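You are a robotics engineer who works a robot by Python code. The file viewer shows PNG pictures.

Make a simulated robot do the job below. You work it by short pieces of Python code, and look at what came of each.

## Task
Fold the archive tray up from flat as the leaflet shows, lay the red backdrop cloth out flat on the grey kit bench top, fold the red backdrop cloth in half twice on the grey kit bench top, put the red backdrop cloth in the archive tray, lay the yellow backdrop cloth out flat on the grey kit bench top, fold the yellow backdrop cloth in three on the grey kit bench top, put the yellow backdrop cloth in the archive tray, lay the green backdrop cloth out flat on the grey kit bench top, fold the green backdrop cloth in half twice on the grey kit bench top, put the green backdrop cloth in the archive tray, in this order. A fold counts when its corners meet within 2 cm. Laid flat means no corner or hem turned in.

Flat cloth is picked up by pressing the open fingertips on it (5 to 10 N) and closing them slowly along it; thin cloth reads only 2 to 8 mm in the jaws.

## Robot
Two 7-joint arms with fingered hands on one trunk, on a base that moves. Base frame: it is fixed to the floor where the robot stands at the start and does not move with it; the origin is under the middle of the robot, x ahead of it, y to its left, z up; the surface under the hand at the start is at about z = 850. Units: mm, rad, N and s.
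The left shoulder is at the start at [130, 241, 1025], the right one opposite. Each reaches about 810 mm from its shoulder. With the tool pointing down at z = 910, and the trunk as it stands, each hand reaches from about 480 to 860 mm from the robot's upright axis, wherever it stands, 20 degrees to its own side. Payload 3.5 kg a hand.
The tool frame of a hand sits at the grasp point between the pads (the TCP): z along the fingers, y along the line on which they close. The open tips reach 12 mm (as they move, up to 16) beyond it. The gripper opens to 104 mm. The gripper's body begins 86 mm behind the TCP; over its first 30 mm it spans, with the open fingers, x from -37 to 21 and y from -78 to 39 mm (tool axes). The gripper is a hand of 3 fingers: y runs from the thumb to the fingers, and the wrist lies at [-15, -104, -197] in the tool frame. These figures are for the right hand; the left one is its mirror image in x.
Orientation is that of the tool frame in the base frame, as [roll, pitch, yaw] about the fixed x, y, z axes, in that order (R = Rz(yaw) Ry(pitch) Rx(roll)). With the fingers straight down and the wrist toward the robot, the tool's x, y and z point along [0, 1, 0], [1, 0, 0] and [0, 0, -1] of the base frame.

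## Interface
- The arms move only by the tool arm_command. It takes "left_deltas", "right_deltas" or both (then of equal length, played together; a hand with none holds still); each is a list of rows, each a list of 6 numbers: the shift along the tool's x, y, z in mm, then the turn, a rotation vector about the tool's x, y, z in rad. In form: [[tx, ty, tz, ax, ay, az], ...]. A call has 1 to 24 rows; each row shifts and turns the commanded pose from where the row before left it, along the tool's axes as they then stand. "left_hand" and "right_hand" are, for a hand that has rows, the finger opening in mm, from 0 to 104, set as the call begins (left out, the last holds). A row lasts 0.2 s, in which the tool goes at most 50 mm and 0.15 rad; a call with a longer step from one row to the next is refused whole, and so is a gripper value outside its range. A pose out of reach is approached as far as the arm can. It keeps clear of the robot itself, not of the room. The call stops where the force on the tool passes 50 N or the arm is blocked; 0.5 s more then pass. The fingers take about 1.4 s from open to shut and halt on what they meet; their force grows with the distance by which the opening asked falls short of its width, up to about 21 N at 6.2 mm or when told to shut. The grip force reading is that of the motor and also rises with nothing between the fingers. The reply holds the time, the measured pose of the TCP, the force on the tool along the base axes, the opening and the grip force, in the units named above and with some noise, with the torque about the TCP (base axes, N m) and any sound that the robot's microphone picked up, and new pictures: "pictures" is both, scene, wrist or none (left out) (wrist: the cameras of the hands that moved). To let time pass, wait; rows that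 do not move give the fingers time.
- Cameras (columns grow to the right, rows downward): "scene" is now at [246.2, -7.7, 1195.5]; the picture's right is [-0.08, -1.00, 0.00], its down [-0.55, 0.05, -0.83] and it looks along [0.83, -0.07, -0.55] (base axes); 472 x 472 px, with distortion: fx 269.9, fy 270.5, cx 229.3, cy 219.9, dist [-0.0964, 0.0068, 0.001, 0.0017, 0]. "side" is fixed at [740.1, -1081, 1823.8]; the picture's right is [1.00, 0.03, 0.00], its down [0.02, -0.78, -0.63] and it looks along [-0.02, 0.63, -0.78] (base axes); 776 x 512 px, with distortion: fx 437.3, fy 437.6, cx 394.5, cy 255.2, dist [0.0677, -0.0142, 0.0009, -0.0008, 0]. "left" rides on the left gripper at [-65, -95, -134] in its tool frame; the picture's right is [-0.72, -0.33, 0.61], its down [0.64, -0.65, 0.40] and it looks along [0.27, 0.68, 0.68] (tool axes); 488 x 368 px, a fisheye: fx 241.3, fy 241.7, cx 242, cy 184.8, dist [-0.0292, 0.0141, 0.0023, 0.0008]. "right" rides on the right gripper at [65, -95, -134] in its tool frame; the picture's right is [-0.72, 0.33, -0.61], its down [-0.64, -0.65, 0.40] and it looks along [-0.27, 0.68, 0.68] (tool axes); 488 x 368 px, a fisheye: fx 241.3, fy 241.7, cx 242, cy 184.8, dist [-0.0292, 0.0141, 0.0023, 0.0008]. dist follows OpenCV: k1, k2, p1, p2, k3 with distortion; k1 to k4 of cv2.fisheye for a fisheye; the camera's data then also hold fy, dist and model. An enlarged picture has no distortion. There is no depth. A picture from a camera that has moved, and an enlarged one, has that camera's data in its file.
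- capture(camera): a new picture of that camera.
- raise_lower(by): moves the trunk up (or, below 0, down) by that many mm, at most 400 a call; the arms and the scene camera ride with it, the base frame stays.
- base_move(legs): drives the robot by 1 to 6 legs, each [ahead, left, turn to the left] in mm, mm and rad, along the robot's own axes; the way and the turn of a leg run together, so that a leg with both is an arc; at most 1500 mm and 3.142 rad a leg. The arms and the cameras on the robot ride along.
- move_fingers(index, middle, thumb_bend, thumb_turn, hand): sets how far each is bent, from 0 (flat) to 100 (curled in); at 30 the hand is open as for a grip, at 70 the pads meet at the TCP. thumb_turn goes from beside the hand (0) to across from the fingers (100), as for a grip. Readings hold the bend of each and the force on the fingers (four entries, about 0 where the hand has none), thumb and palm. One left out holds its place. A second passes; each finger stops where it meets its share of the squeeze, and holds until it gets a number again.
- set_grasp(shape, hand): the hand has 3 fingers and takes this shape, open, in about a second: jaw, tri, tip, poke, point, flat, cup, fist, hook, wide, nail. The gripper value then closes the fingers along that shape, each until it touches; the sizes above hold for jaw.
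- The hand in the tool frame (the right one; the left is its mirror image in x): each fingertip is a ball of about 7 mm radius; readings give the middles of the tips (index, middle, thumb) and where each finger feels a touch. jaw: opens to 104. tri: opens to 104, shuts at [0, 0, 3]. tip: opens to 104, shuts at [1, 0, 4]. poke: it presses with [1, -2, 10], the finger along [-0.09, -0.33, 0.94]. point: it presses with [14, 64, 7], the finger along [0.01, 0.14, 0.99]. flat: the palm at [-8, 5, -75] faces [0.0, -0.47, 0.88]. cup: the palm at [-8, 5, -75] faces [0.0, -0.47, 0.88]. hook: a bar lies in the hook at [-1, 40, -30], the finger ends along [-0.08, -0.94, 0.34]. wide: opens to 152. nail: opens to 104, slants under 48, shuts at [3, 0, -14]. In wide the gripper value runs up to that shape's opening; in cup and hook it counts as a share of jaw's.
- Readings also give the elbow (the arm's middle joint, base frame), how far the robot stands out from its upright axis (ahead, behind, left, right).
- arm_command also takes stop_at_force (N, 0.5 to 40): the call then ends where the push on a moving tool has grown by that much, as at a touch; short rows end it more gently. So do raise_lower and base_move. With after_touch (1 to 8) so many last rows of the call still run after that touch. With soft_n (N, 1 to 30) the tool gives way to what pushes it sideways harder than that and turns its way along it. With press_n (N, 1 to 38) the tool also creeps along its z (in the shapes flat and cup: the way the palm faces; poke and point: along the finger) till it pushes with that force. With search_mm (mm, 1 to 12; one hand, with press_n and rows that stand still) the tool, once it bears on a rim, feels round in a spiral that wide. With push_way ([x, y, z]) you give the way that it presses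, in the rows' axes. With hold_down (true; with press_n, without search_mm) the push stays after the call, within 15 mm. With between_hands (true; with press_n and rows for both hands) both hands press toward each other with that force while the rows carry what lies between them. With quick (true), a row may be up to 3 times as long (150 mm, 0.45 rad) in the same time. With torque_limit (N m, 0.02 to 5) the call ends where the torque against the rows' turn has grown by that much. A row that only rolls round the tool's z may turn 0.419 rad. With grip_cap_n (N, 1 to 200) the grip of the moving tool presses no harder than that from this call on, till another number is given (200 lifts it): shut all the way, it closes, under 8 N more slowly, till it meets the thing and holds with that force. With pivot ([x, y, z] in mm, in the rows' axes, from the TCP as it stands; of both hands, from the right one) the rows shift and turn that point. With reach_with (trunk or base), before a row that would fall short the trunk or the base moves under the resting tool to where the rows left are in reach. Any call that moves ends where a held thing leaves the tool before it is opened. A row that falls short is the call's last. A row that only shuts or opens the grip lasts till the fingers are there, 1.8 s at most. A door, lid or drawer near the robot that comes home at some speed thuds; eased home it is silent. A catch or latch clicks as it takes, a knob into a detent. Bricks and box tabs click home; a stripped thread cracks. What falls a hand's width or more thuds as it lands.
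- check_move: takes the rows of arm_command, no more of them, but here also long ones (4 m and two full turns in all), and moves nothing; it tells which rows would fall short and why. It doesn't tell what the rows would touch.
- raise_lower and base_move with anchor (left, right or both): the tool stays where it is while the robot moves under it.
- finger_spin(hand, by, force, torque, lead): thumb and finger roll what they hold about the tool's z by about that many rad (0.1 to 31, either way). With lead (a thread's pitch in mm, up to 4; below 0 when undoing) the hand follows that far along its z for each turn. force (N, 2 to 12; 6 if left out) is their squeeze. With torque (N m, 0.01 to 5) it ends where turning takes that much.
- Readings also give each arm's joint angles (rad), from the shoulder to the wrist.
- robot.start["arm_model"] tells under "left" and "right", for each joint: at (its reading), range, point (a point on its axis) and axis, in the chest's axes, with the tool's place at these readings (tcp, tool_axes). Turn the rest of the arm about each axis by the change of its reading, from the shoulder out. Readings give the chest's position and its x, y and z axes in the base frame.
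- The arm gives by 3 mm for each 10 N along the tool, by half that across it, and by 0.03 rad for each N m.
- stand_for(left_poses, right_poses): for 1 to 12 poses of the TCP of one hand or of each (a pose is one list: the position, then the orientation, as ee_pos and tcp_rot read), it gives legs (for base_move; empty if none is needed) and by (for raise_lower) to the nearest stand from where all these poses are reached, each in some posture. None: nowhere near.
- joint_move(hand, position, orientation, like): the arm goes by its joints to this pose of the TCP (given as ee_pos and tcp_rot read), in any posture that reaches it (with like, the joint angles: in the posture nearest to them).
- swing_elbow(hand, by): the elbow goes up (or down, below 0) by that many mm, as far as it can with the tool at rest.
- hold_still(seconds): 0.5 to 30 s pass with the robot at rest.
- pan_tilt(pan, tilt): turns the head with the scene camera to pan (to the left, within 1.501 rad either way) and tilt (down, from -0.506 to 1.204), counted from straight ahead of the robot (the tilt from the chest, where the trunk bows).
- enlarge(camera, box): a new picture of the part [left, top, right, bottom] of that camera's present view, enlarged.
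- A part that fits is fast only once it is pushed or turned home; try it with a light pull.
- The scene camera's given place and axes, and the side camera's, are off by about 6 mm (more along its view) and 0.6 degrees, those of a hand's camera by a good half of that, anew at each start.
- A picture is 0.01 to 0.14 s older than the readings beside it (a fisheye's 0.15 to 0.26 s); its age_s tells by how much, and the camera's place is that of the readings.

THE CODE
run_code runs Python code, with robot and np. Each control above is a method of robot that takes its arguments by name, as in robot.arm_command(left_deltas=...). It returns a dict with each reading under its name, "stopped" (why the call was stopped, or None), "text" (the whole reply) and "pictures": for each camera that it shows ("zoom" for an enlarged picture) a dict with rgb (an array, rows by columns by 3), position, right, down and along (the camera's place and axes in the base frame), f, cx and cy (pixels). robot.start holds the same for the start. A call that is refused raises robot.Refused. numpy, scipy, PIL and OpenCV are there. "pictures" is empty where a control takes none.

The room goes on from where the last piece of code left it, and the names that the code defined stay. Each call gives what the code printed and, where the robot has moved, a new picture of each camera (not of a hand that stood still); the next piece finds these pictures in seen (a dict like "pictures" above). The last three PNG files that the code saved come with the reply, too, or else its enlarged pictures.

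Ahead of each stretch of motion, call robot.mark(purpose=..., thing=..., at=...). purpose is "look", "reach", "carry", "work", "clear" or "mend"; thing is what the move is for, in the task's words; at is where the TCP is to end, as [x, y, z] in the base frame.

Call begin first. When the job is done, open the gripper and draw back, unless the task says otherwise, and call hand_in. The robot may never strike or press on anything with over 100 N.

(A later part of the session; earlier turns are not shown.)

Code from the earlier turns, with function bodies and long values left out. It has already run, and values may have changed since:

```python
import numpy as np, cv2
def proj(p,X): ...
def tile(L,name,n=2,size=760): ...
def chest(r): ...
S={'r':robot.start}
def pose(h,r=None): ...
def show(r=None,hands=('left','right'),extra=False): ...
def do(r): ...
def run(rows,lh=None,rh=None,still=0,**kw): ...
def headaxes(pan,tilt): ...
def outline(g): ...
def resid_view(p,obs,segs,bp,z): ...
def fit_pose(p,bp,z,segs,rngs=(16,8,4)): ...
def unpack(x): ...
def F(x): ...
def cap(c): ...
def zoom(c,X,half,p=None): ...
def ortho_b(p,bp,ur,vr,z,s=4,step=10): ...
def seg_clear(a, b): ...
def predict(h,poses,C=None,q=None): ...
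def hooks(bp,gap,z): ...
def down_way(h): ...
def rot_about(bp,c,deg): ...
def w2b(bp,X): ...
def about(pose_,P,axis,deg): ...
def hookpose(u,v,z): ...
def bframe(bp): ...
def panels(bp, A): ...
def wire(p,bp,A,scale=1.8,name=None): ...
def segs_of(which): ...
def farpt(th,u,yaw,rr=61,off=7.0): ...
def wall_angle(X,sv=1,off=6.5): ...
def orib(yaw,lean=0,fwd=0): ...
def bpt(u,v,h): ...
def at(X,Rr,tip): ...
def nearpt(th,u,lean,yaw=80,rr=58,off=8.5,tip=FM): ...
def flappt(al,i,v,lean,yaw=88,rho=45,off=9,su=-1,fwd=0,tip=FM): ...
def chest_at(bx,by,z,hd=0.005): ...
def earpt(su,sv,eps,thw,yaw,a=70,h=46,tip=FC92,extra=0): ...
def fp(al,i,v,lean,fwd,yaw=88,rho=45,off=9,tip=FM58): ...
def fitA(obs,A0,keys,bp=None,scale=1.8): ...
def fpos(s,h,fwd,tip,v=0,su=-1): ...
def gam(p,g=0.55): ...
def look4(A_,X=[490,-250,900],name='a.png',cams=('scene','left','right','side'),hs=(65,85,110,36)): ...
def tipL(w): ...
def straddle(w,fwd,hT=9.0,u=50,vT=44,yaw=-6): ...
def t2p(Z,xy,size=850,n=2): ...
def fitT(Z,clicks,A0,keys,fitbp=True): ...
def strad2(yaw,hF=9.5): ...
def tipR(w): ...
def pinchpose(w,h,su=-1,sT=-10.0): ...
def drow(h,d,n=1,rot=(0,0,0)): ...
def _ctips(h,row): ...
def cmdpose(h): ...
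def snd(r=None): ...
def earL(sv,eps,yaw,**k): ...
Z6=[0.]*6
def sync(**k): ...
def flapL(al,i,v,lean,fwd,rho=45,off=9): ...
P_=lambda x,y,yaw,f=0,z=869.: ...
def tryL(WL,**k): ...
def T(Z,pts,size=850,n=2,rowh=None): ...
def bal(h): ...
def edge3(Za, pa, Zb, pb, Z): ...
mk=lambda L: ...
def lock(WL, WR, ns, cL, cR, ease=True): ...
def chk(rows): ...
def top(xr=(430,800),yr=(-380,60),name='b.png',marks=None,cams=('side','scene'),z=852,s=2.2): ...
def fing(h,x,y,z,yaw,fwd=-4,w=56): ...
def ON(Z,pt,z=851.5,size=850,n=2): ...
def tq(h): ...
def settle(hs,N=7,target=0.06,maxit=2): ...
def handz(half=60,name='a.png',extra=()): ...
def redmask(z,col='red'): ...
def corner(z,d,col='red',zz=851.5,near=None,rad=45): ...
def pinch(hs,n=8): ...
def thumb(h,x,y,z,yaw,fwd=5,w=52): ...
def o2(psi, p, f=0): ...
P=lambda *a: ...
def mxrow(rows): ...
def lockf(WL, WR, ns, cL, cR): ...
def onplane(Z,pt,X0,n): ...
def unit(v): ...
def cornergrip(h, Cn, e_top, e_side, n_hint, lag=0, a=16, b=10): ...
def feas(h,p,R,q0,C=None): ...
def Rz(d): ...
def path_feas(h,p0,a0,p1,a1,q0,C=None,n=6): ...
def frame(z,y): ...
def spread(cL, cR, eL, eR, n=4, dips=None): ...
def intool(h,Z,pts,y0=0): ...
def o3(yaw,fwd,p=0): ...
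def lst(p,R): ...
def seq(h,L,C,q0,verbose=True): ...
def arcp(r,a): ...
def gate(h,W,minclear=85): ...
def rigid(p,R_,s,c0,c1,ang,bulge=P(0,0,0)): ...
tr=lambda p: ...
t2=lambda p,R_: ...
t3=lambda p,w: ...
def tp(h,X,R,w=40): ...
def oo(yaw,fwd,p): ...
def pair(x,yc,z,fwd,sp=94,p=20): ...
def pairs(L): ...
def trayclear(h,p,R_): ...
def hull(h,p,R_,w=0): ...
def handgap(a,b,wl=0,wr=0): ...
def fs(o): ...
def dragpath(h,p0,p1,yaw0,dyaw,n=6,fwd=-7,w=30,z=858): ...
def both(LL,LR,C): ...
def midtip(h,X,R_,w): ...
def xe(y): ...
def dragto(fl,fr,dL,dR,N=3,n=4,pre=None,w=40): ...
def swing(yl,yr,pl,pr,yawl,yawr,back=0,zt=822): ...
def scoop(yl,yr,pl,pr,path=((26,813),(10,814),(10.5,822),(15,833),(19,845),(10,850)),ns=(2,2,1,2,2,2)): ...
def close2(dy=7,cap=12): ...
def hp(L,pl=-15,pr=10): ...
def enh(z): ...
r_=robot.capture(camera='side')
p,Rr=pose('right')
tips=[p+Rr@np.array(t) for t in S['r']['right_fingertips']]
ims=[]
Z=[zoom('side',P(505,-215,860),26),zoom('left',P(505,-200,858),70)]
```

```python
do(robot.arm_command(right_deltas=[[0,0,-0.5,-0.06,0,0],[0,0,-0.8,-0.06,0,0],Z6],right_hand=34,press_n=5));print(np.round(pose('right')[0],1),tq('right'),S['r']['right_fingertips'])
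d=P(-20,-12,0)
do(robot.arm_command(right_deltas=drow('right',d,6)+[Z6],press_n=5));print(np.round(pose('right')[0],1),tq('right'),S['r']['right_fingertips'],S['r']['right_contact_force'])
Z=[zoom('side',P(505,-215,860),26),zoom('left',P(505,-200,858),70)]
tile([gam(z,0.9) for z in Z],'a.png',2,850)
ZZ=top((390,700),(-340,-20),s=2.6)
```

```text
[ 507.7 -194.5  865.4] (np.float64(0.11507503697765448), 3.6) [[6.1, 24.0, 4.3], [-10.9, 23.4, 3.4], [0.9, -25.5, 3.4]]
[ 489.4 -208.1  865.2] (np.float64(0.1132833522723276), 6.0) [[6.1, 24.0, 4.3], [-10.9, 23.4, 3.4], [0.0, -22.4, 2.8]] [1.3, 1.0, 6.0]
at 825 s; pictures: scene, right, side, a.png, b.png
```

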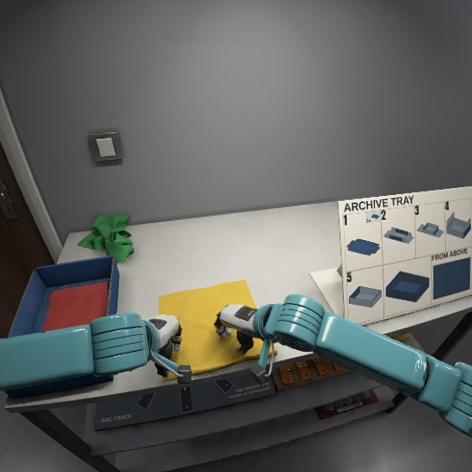

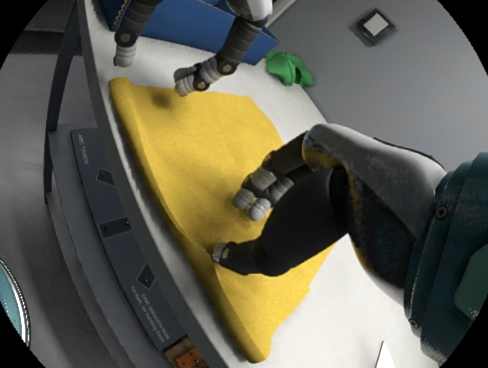

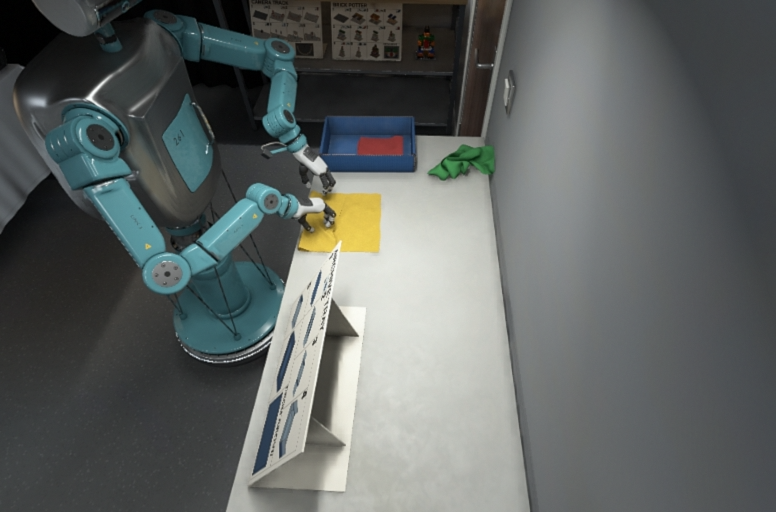

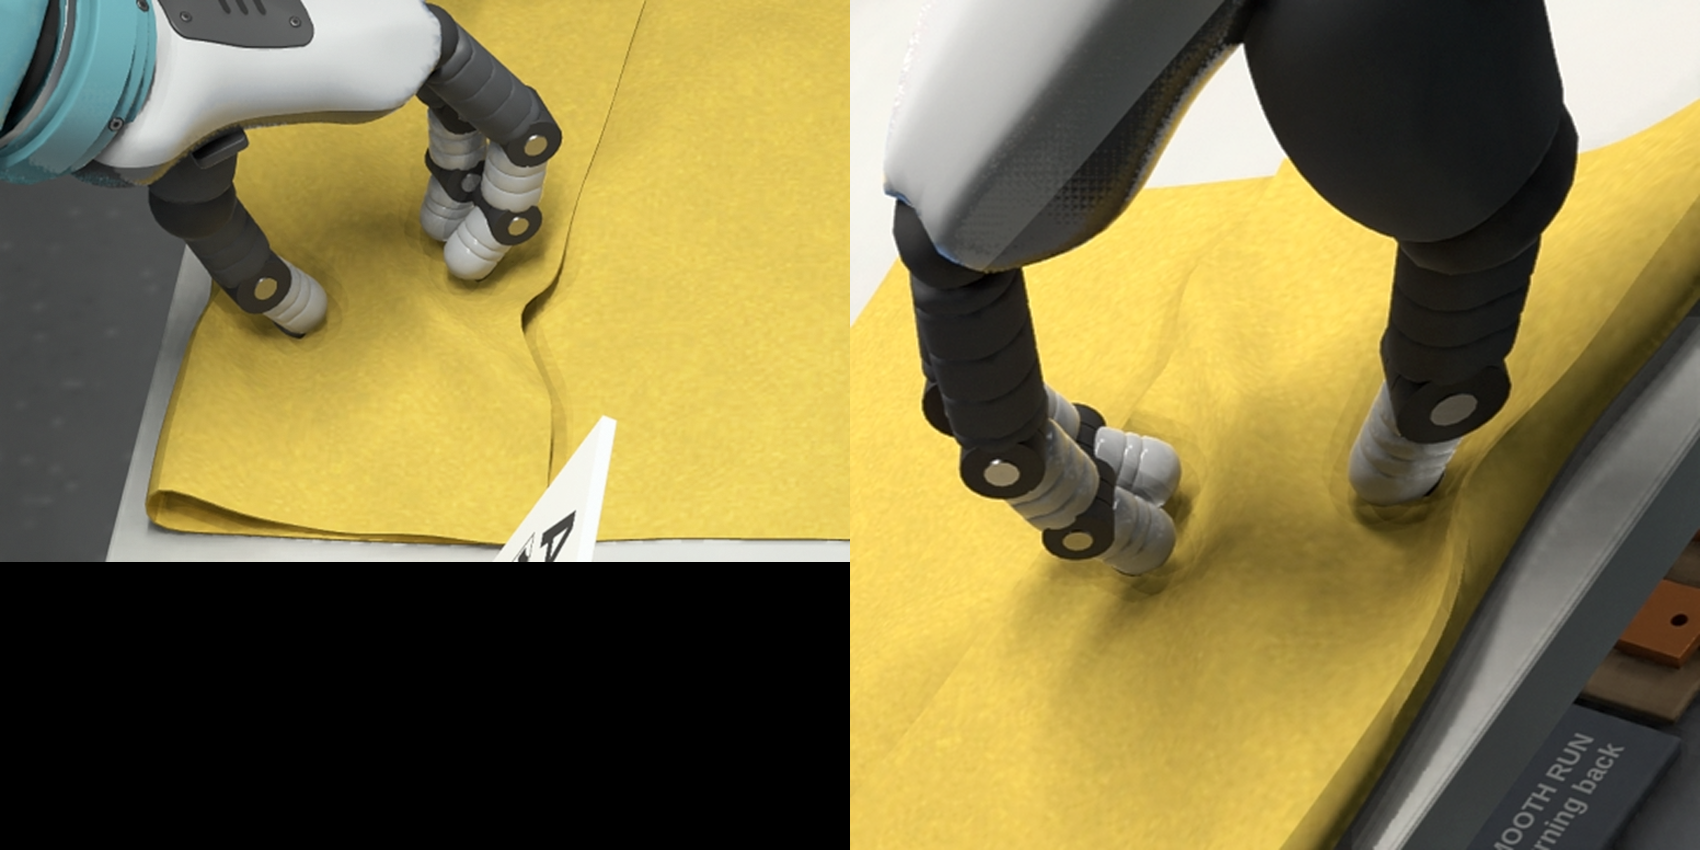

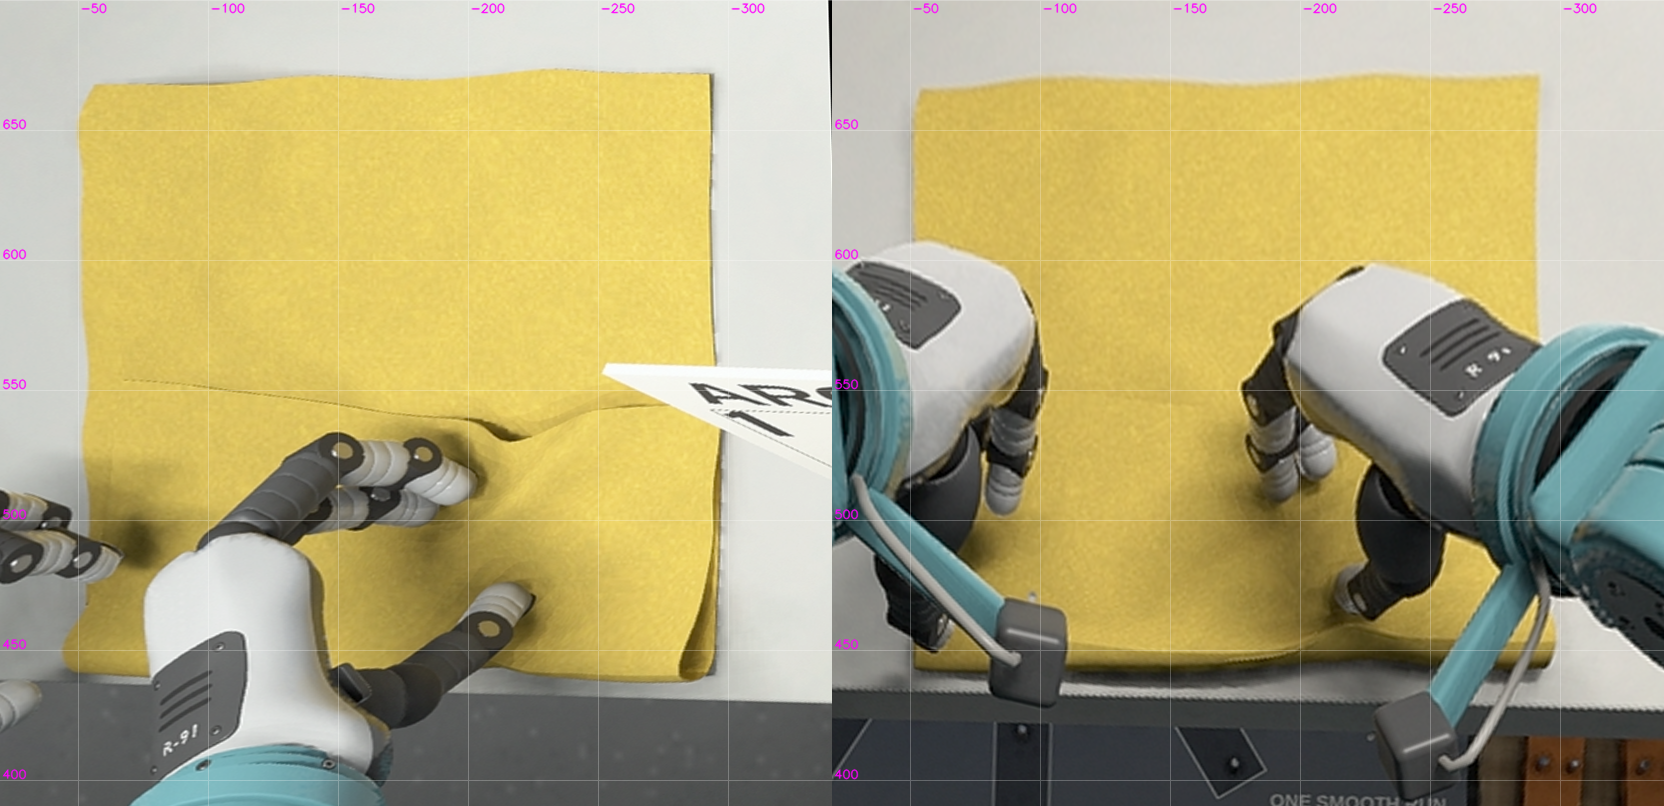

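```python
fl=fing('left',497,-80,863,-20,-4,72);fr=fing('right',495,-270,863,12,-4,72)
cL=cmdpose('left');cR=cmdpose('right')
pre=([(cL[0]+P(-3,1,0),cL[1]),(fl[0]+P(0,0,16),fl[1])],[(cR[0]+P(0,-3,22),cR[1]),(fr[0]+P(2,8,22),o3(15,-2,0))],[2,4])
C=chest(S['r'])
print(fs(seq('left',[fl,(fl[0]+P(-42,0,0),fl[1])],C,S['r']['left_joint angles'])),fs(seq('right',[fr,(fr[0]+P(-45,0,0),fr[1])],C,S['r']['right_joint angles'])))
robot.mark(purpose='work',thing='yellow backdrop cloth',at=[415,-66,866])
dragto(fl,fr,[-41,0,0],[-44,0,0],N=5,n=8,pre=pre,w=72)
Z=[zoom('side',P(480,-172,850),50),zoom('side',P(440,-285,852),20),zoom('left',P(420,-90,850),90),zoom('right',P(415,-265,850),90)]
tile([gam(z,0.8) for z in Z],'a.png',2,850)
ZZ=top((370,680),(-340,-20),s=2.6)
```

```text
[(0.0, 0.0, 0.59, 4.0, 407.0), (0.0, 0.0, 0.44, 4.0, 409.0)] [(0.0, 0.0, 0.4, 4.0, 197.0), (0.0, 0.0, 0.24, 4.0, 204.0)]
right [(0.0, 0.0, 0.49, 4.0, 236.0), (0.0, 0.0, 0.35, 4.0, 206.0), (0.0, 0.0, 0.4, 4.0, 197.0)]
9 rows [(np.float64(6.9), np.float64(0.001)), (np.float64(21.5), np.float64(0.108))] every row is in reach
left fingertips at the last pose, as now bent (base frame): [[478.0, -83.0, 863.0], [484.0, -67.0, 863.0], [429.0, -58.0, 868.0]]
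right fingertips at the last pose, as now bent (base frame): [[475.0, -265.0, 864.0], [479.0, -282.0, 864.0], [430.0, -281.0, 869.0]]
[array([-0.1,  2. ,  4.8]), array([-1. ,  0.4,  5. ])] [array([454.4, -66.5, 865.9]), array([ 454. , -275.6,  864.4])]
t 831.0 stopped: None base [24.1, -99.0, 0.003]
  left [412.3 -68.7 864.7] z [-0.1  0.  -1. ] y [ 0.9 -0.3 -0.1] F [2.2, -1.1, 3.7] w 72.3 g 0.0 ff [0.0, 0.0, 0.0, 0.0, 0.0, 0.0]
  right [ 410.  -276.9  865.3] z [-0.1 -0.  -1. ] y [ 1.   0.2 -0.1] F [0.6, 0.1, 2.4] w 69.7 g 0.1 ff [0.1, 0.1, 0.0, 0.0, 0.0, 0.1]
   left joints allow a turn about the tool's z of : [1.047, -1.92]
   right joints allow a turn about the tool's z of : [1.222, -4.014]
   stops so far : 1, the hardest at 67 N
at 831 s; pictures: scene, right, left, side, a.png, b.png
```

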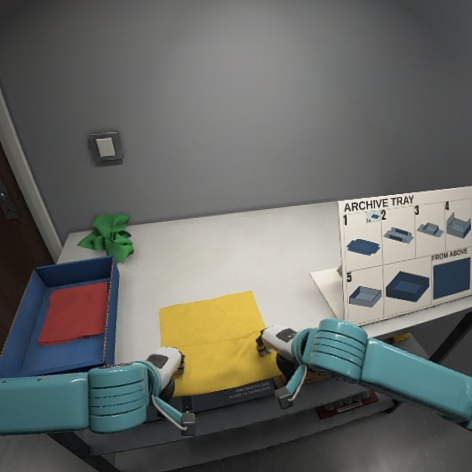

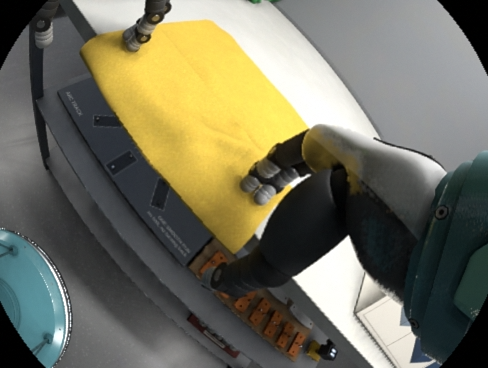

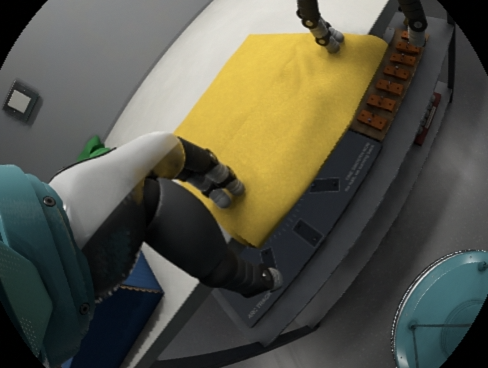

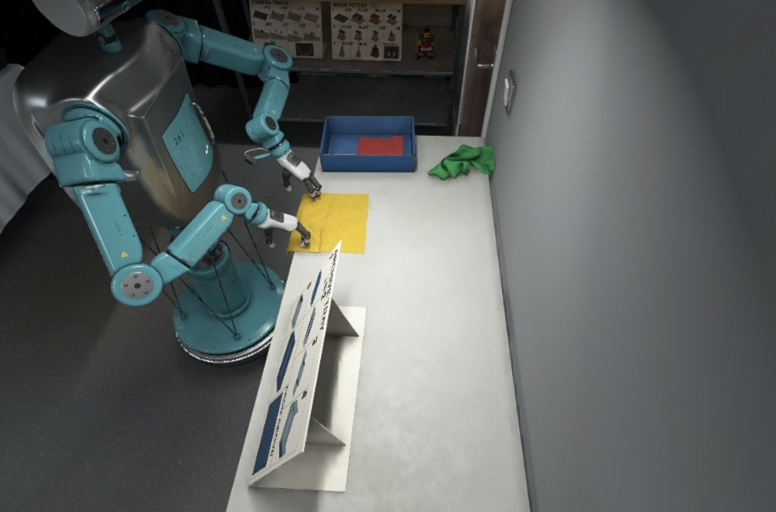

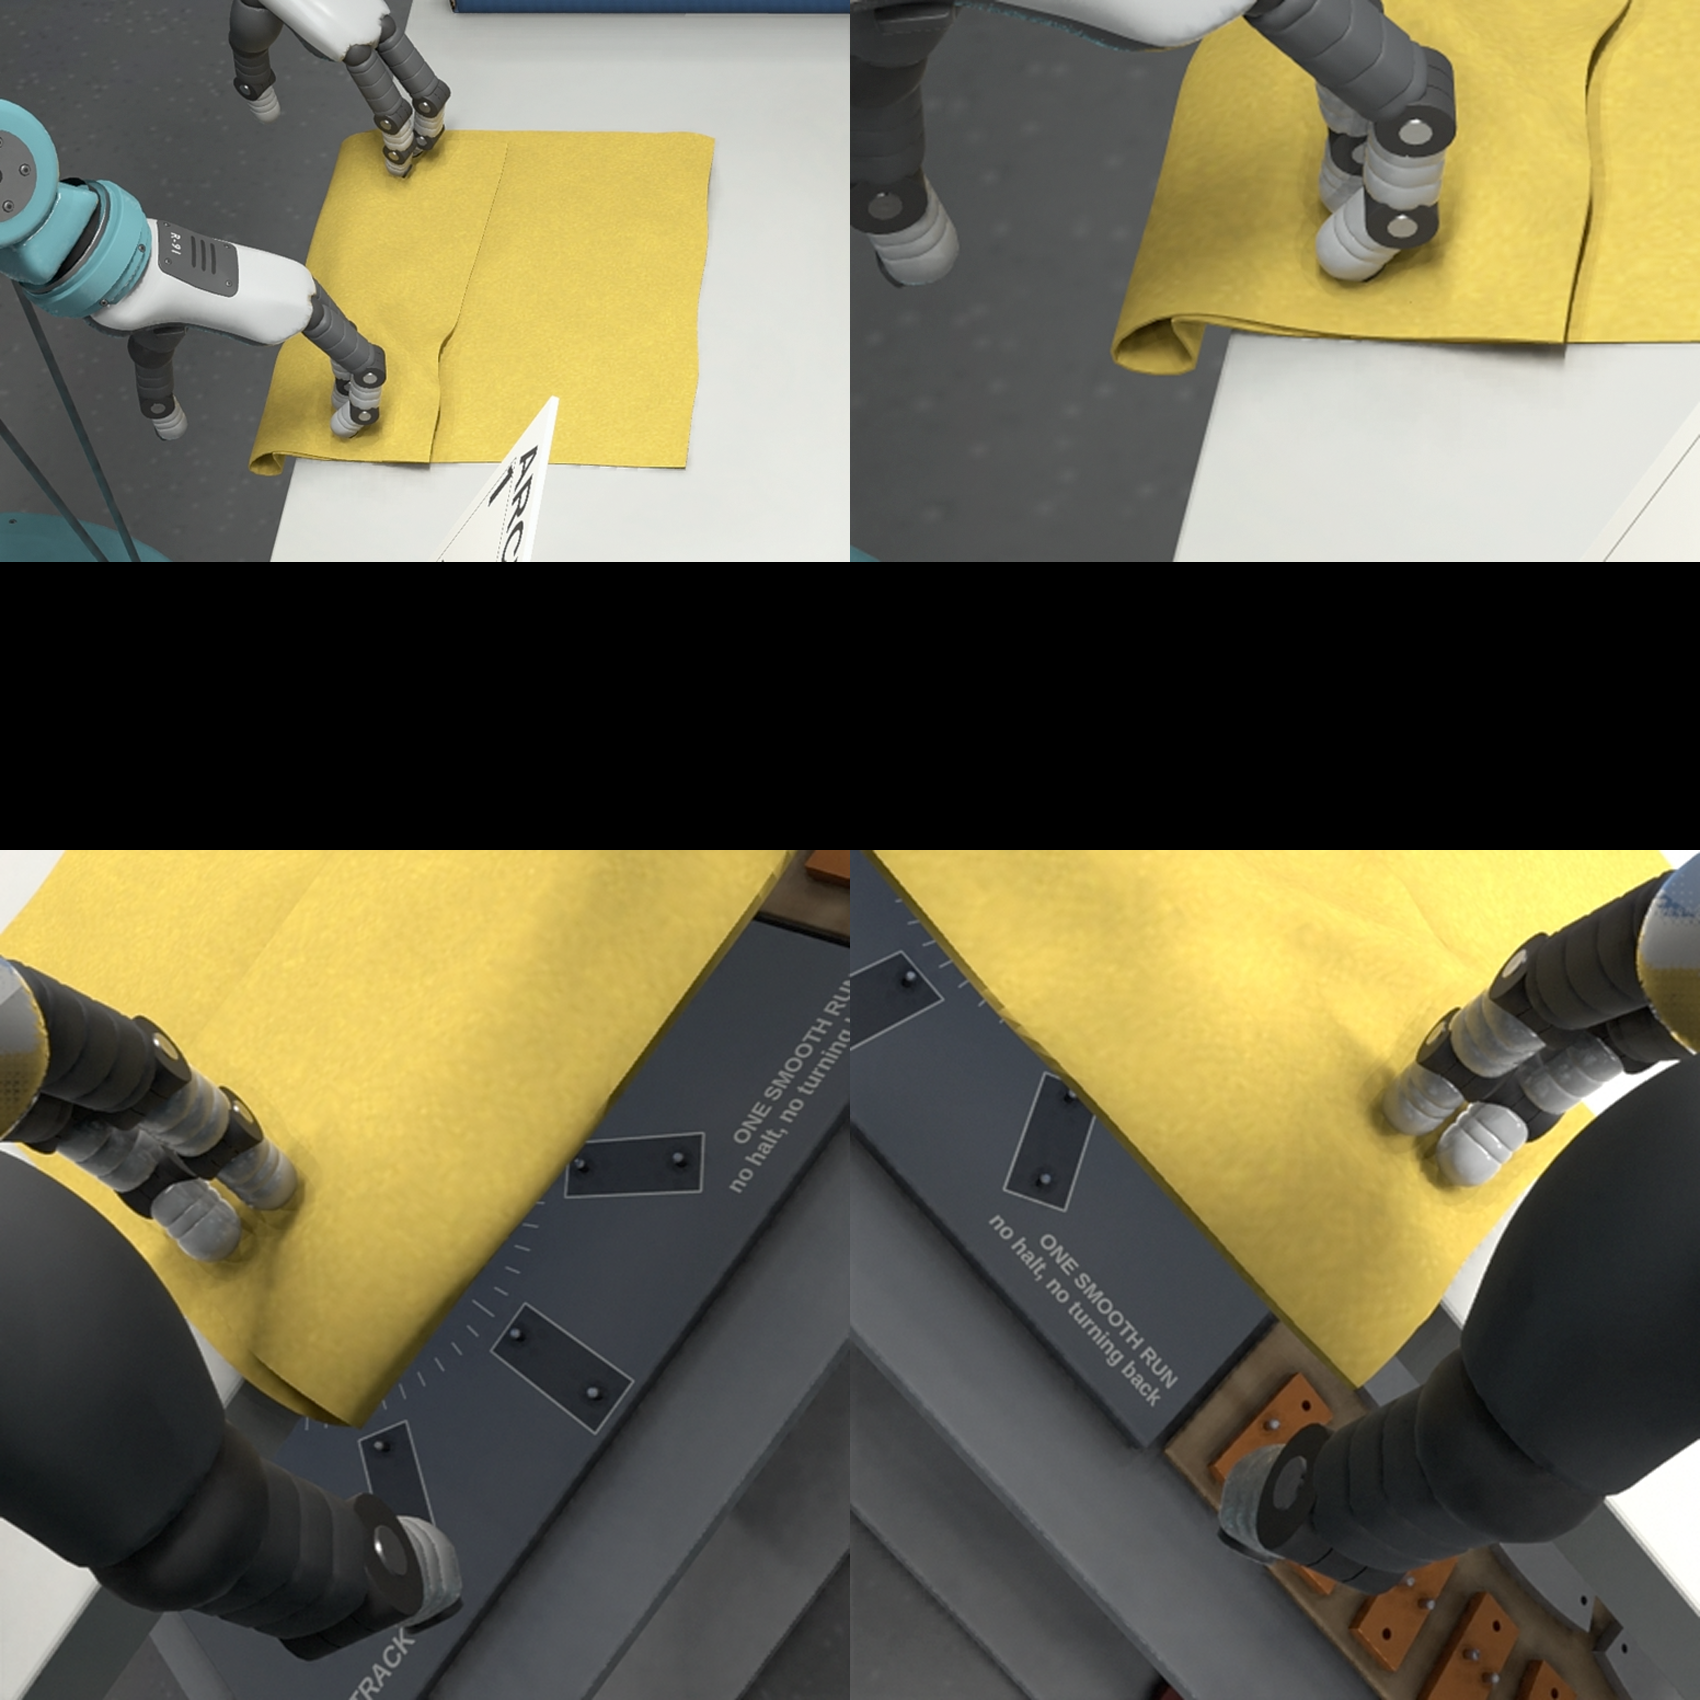

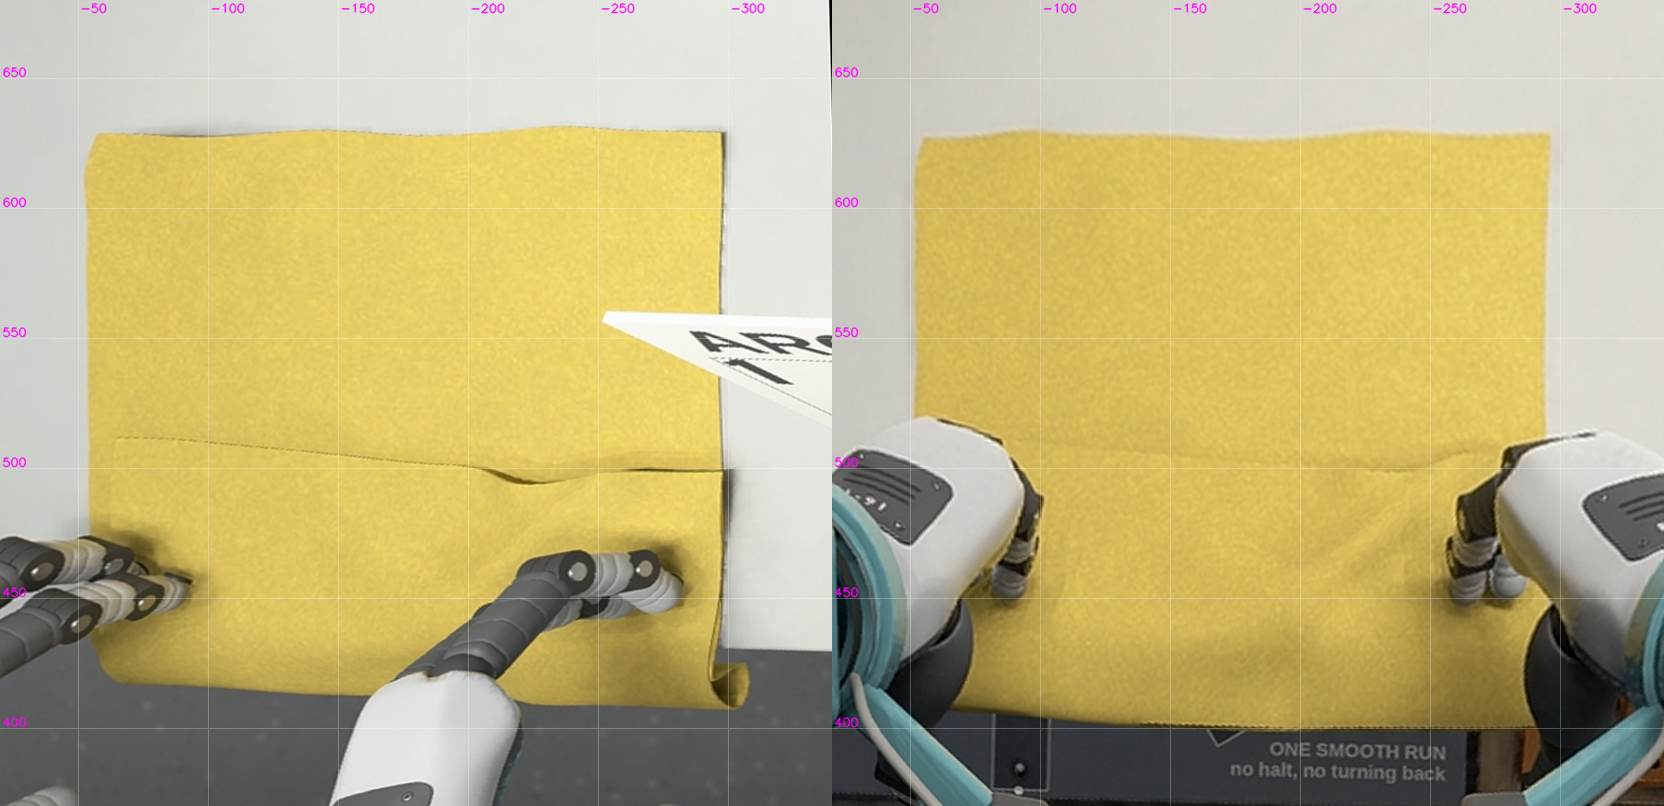

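```python
def swing(yl,yr,pl,pr,yawl,yawr,back=0,zt=822):
    cL=cmdpose('left');cR=cmdpose('right');W={}
    for h,c,y,p_,yw in (('left',cL,yl,pl,yawl),('right',cR,yr,pr,yawr)):
        t0=c[0]+c[1]@(tipL if h=='left' else tipR)(40)[0];e=xe(y)-back
        W[h]=[tp(h,t0+P(-2,0,17),oo(yw*0.93,-1,p_*0.05)),tp(h,[e-62,(t0[1]+2*y)/3,864],oo(yw*0.4,32,p_*0.6)),tp(h,[e-54,y,zt],o3(0,59,p_))]
    rows=lockf(W['left'],W['right'],[2,5,5],cL,cR)
    assert gate('right',W['right']) and chk(rows)
    run(rows,lh=40,rh=40);show(S['r'])
robot.mark(purpose='reach',thing='yellow backdrop cloth',at=[432,-79,867])
swing(-79,-274,-15,10,-20,12,zt=820)
Z=[zoom('side',P(420,-285,845),20),zoom('side',P(430,-70,845),20),zoom('left',P(415,-80,840),70),zoom('right',P(410,-272,840),70)]
tile([gam(z,0.7) for z in Z],'a.png',2,850)
Z2=[zoom('left',P(410,-272,840),40),zoom('right',P(415,-80,840),40)]
tile([gam(z,0.6) for z in Z2],'b.png',2,850)
```

```text
right [(0.0, 0.0, 0.18, 4.0, 205.0), (0.0, 0.0, 0.17, 4.0, 212.0), (0.0, 0.0, 0.68, 4.0, 211.0)]
12 rows [(np.float64(12.2), np.float64(0.146)), (np.float64(12.2), np.float64(0.141))] every row is in reach
left fingertips at the last pose, as now bent (base frame): [[416.0, -86.0, 880.0], [420.0, -69.0, 877.0], [372.0, -80.0, 805.0]]
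right fingertips at the last pose, as now bent (base frame): [[412.0, -268.0, 880.0], [414.0, -284.0, 878.0], [367.0, -274.0, 806.0]]
t 834.1 stopped: None base [24.1, -99.0, 0.003]
  left [393.7 -80.5 843. ] z [ 0.8 -0.3 -0.5] y [0.5 0.  0.9] F [0.0, -0.1, -0.8] w 41.1 g 0.1 ff [0.0, 0.1, 0.1, 0.0, 0.1, 0.0]
  right [ 387.3 -274.2  844.1] z [ 0.8  0.2 -0.5] y [0.5 0.  0.9] F [0.4, -0.1, -0.6] w 40.1 g 0.0 ff [0.0, 0.0, 0.0, 0.0, 0.0, 0.0]
   left joints allow a turn about the tool's z of : [4.887, -1.745]
   right joints allow a turn about the tool's z of : [1.571, -4.538]
   stops so far : 1, the hardest at 67 N
at 834 s; pictures: scene, right, left, side, a.png, b.png
```

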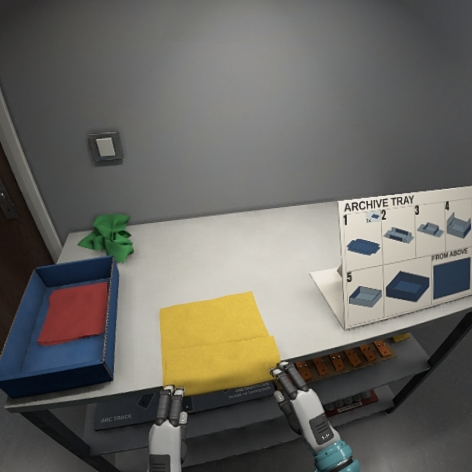

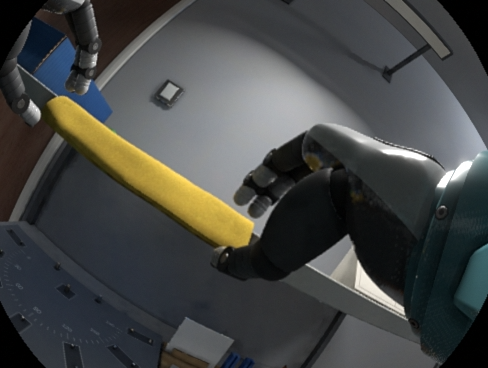

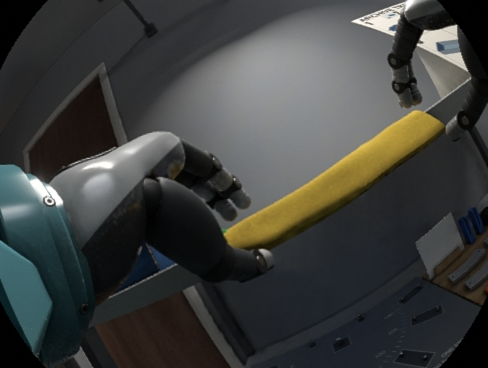

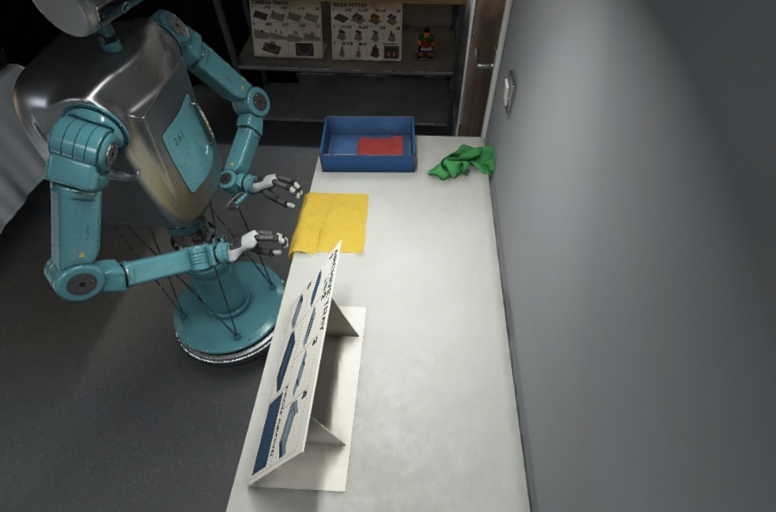

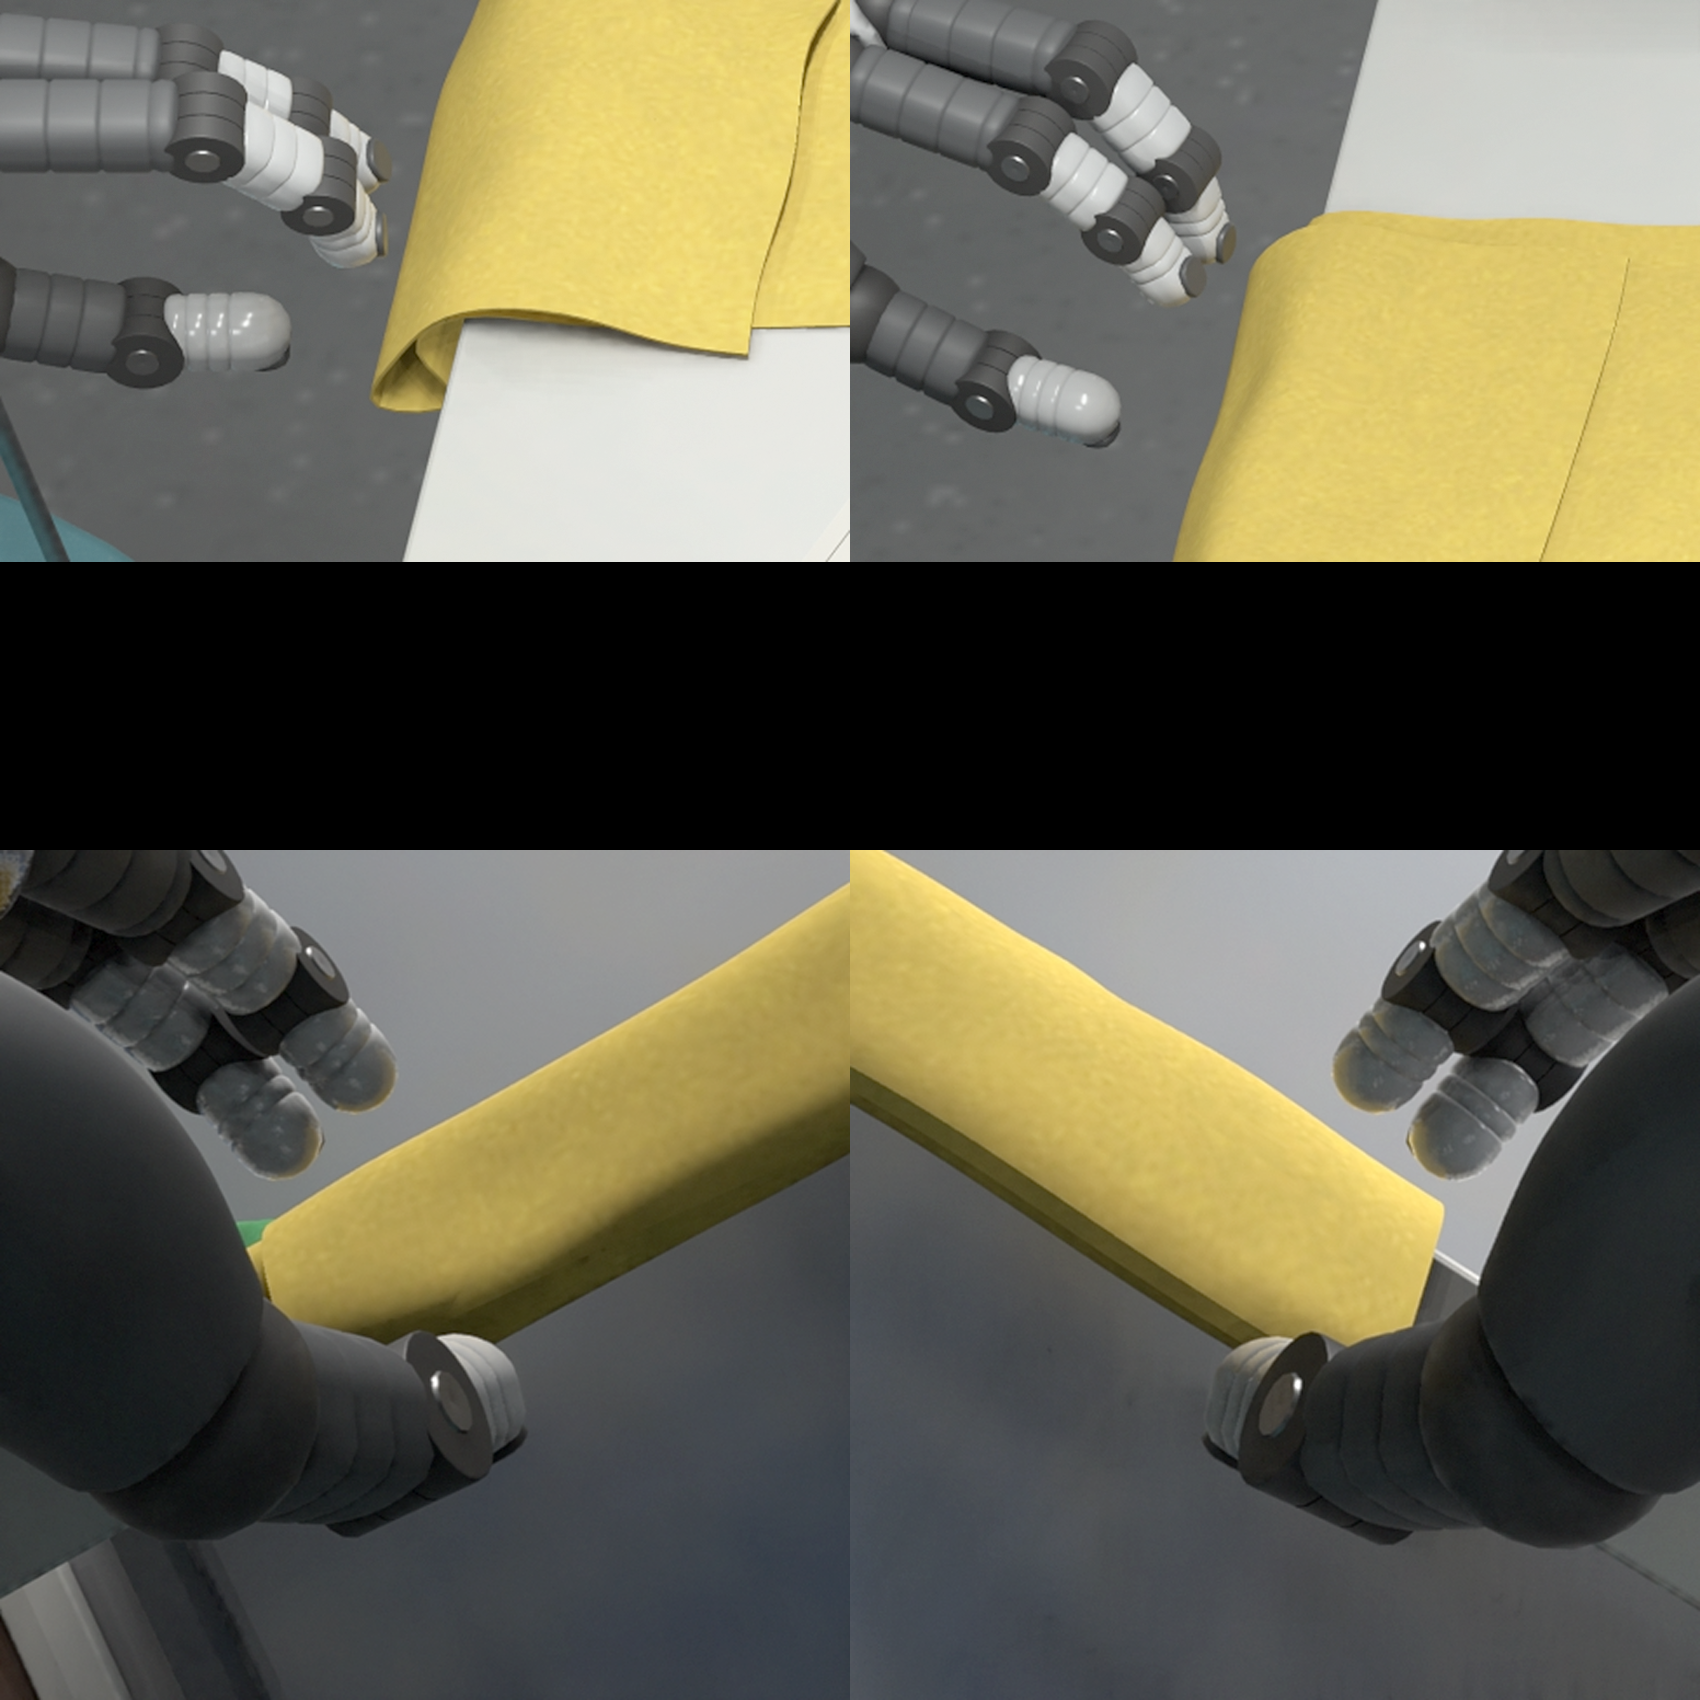

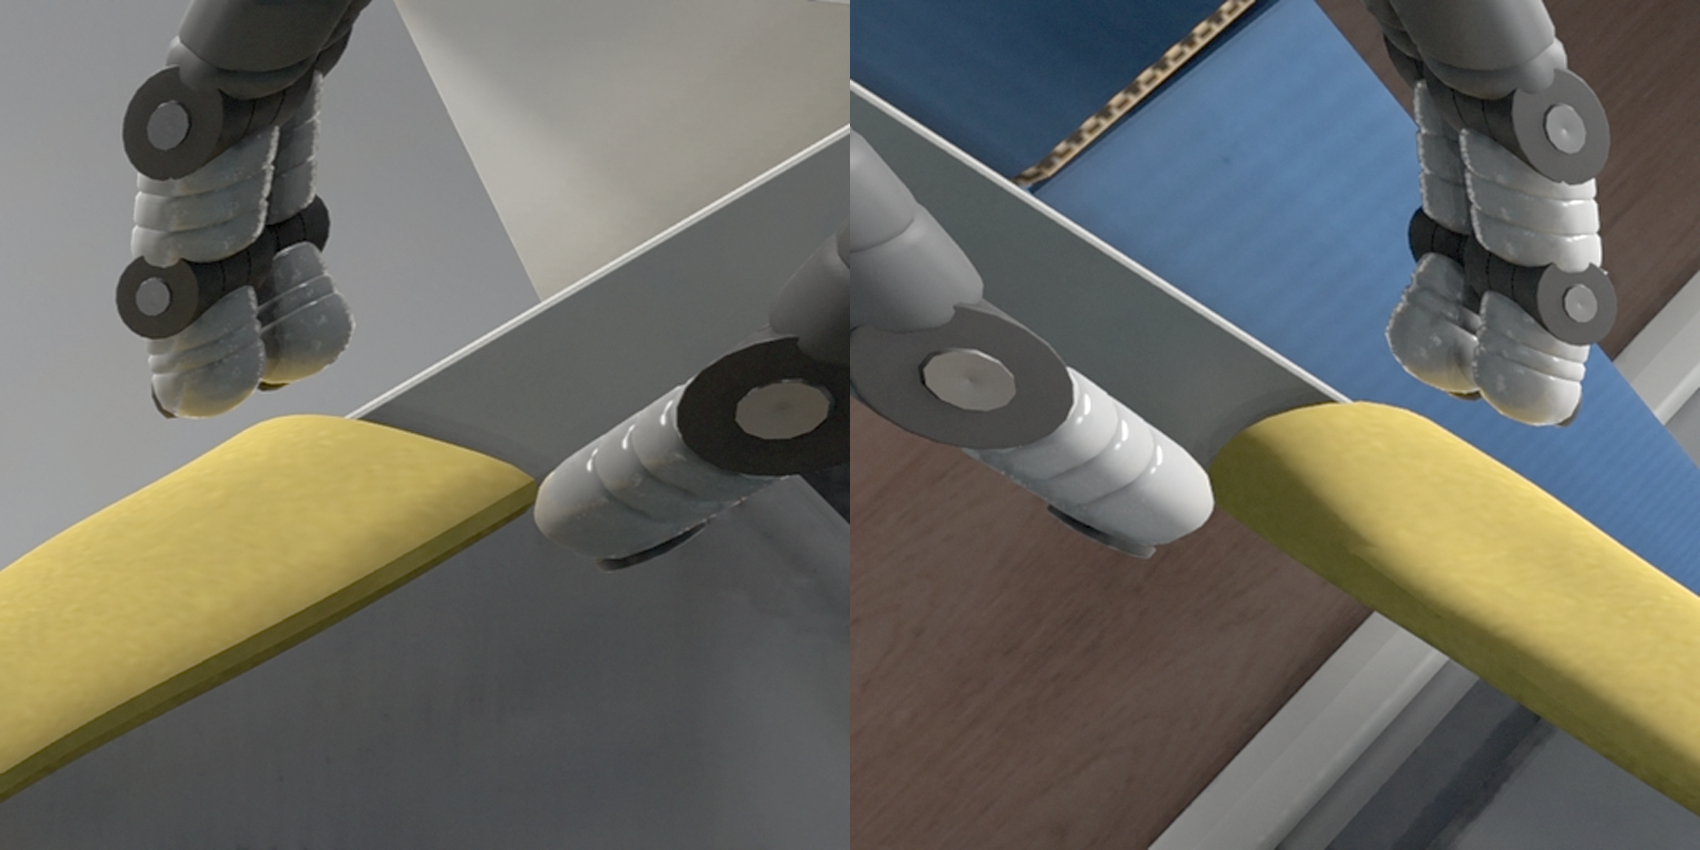

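```python
print('R loop outer low',onplane(Z,(371,401),(0,-296,0),P(0,1,0)).round(1),onplane(Z,(420,411),(0,-296,0),P(0,1,0)).round(1),onplane(Z,(450,392),(0,-296,0),P(0,1,0)).round(1))
print('R via left cam',onplane(Z2,(535,483),(0,-296,0),P(0,1,0)).round(1),onplane(Z2,(533,507),(0,-296,0),P(0,1,0)).round(1))
print('L via right cam',onplane(Z2,(1212,470),(0,-57,0),P(0,1,0)).round(1),onplane(Z2,(1214,508),(0,-57,0),P(0,1,0)).round(1))
for d in (0,8,16):
    print(d,'L low',onplane(Z,(600,1290),(xe(-110)-d,0,0),P(1,0,0)).round(1),'R low',onplane(Z,(1100,1265),(xe(-240)-d,0,0),P(1,0,0)).round(1))
ON(Z,(748,355),853);ON(Z,(1630,259),853)
ZZ=top((370,680),(-340,-20),s=2.6)
```

```text
R loop outer low [ 406.2 -296.   822.6] [ 415.8 -296.   819.5] [ 423.3 -296.   826.1]
R via left cam [ 409.7 -296.   823.7] [ 412.5 -296.   820.4]
L via right cam [416.5 -57.  828.6] [421.4 -57.  823.1]
0 L low [434.  -99.3 818.1] R low [ 430.4 -251.1  820.6]
8 L low [426.  -99.6 818.8] R low [ 422.4 -250.5  821.2]
16 L low [418.  -99.9 819.5] R low [ 414.4 -249.8  821.8]
[ 490.5 -306.   853. ]
[509.8 -65.8 853. ]
at 834 s; pictures: b.png
```

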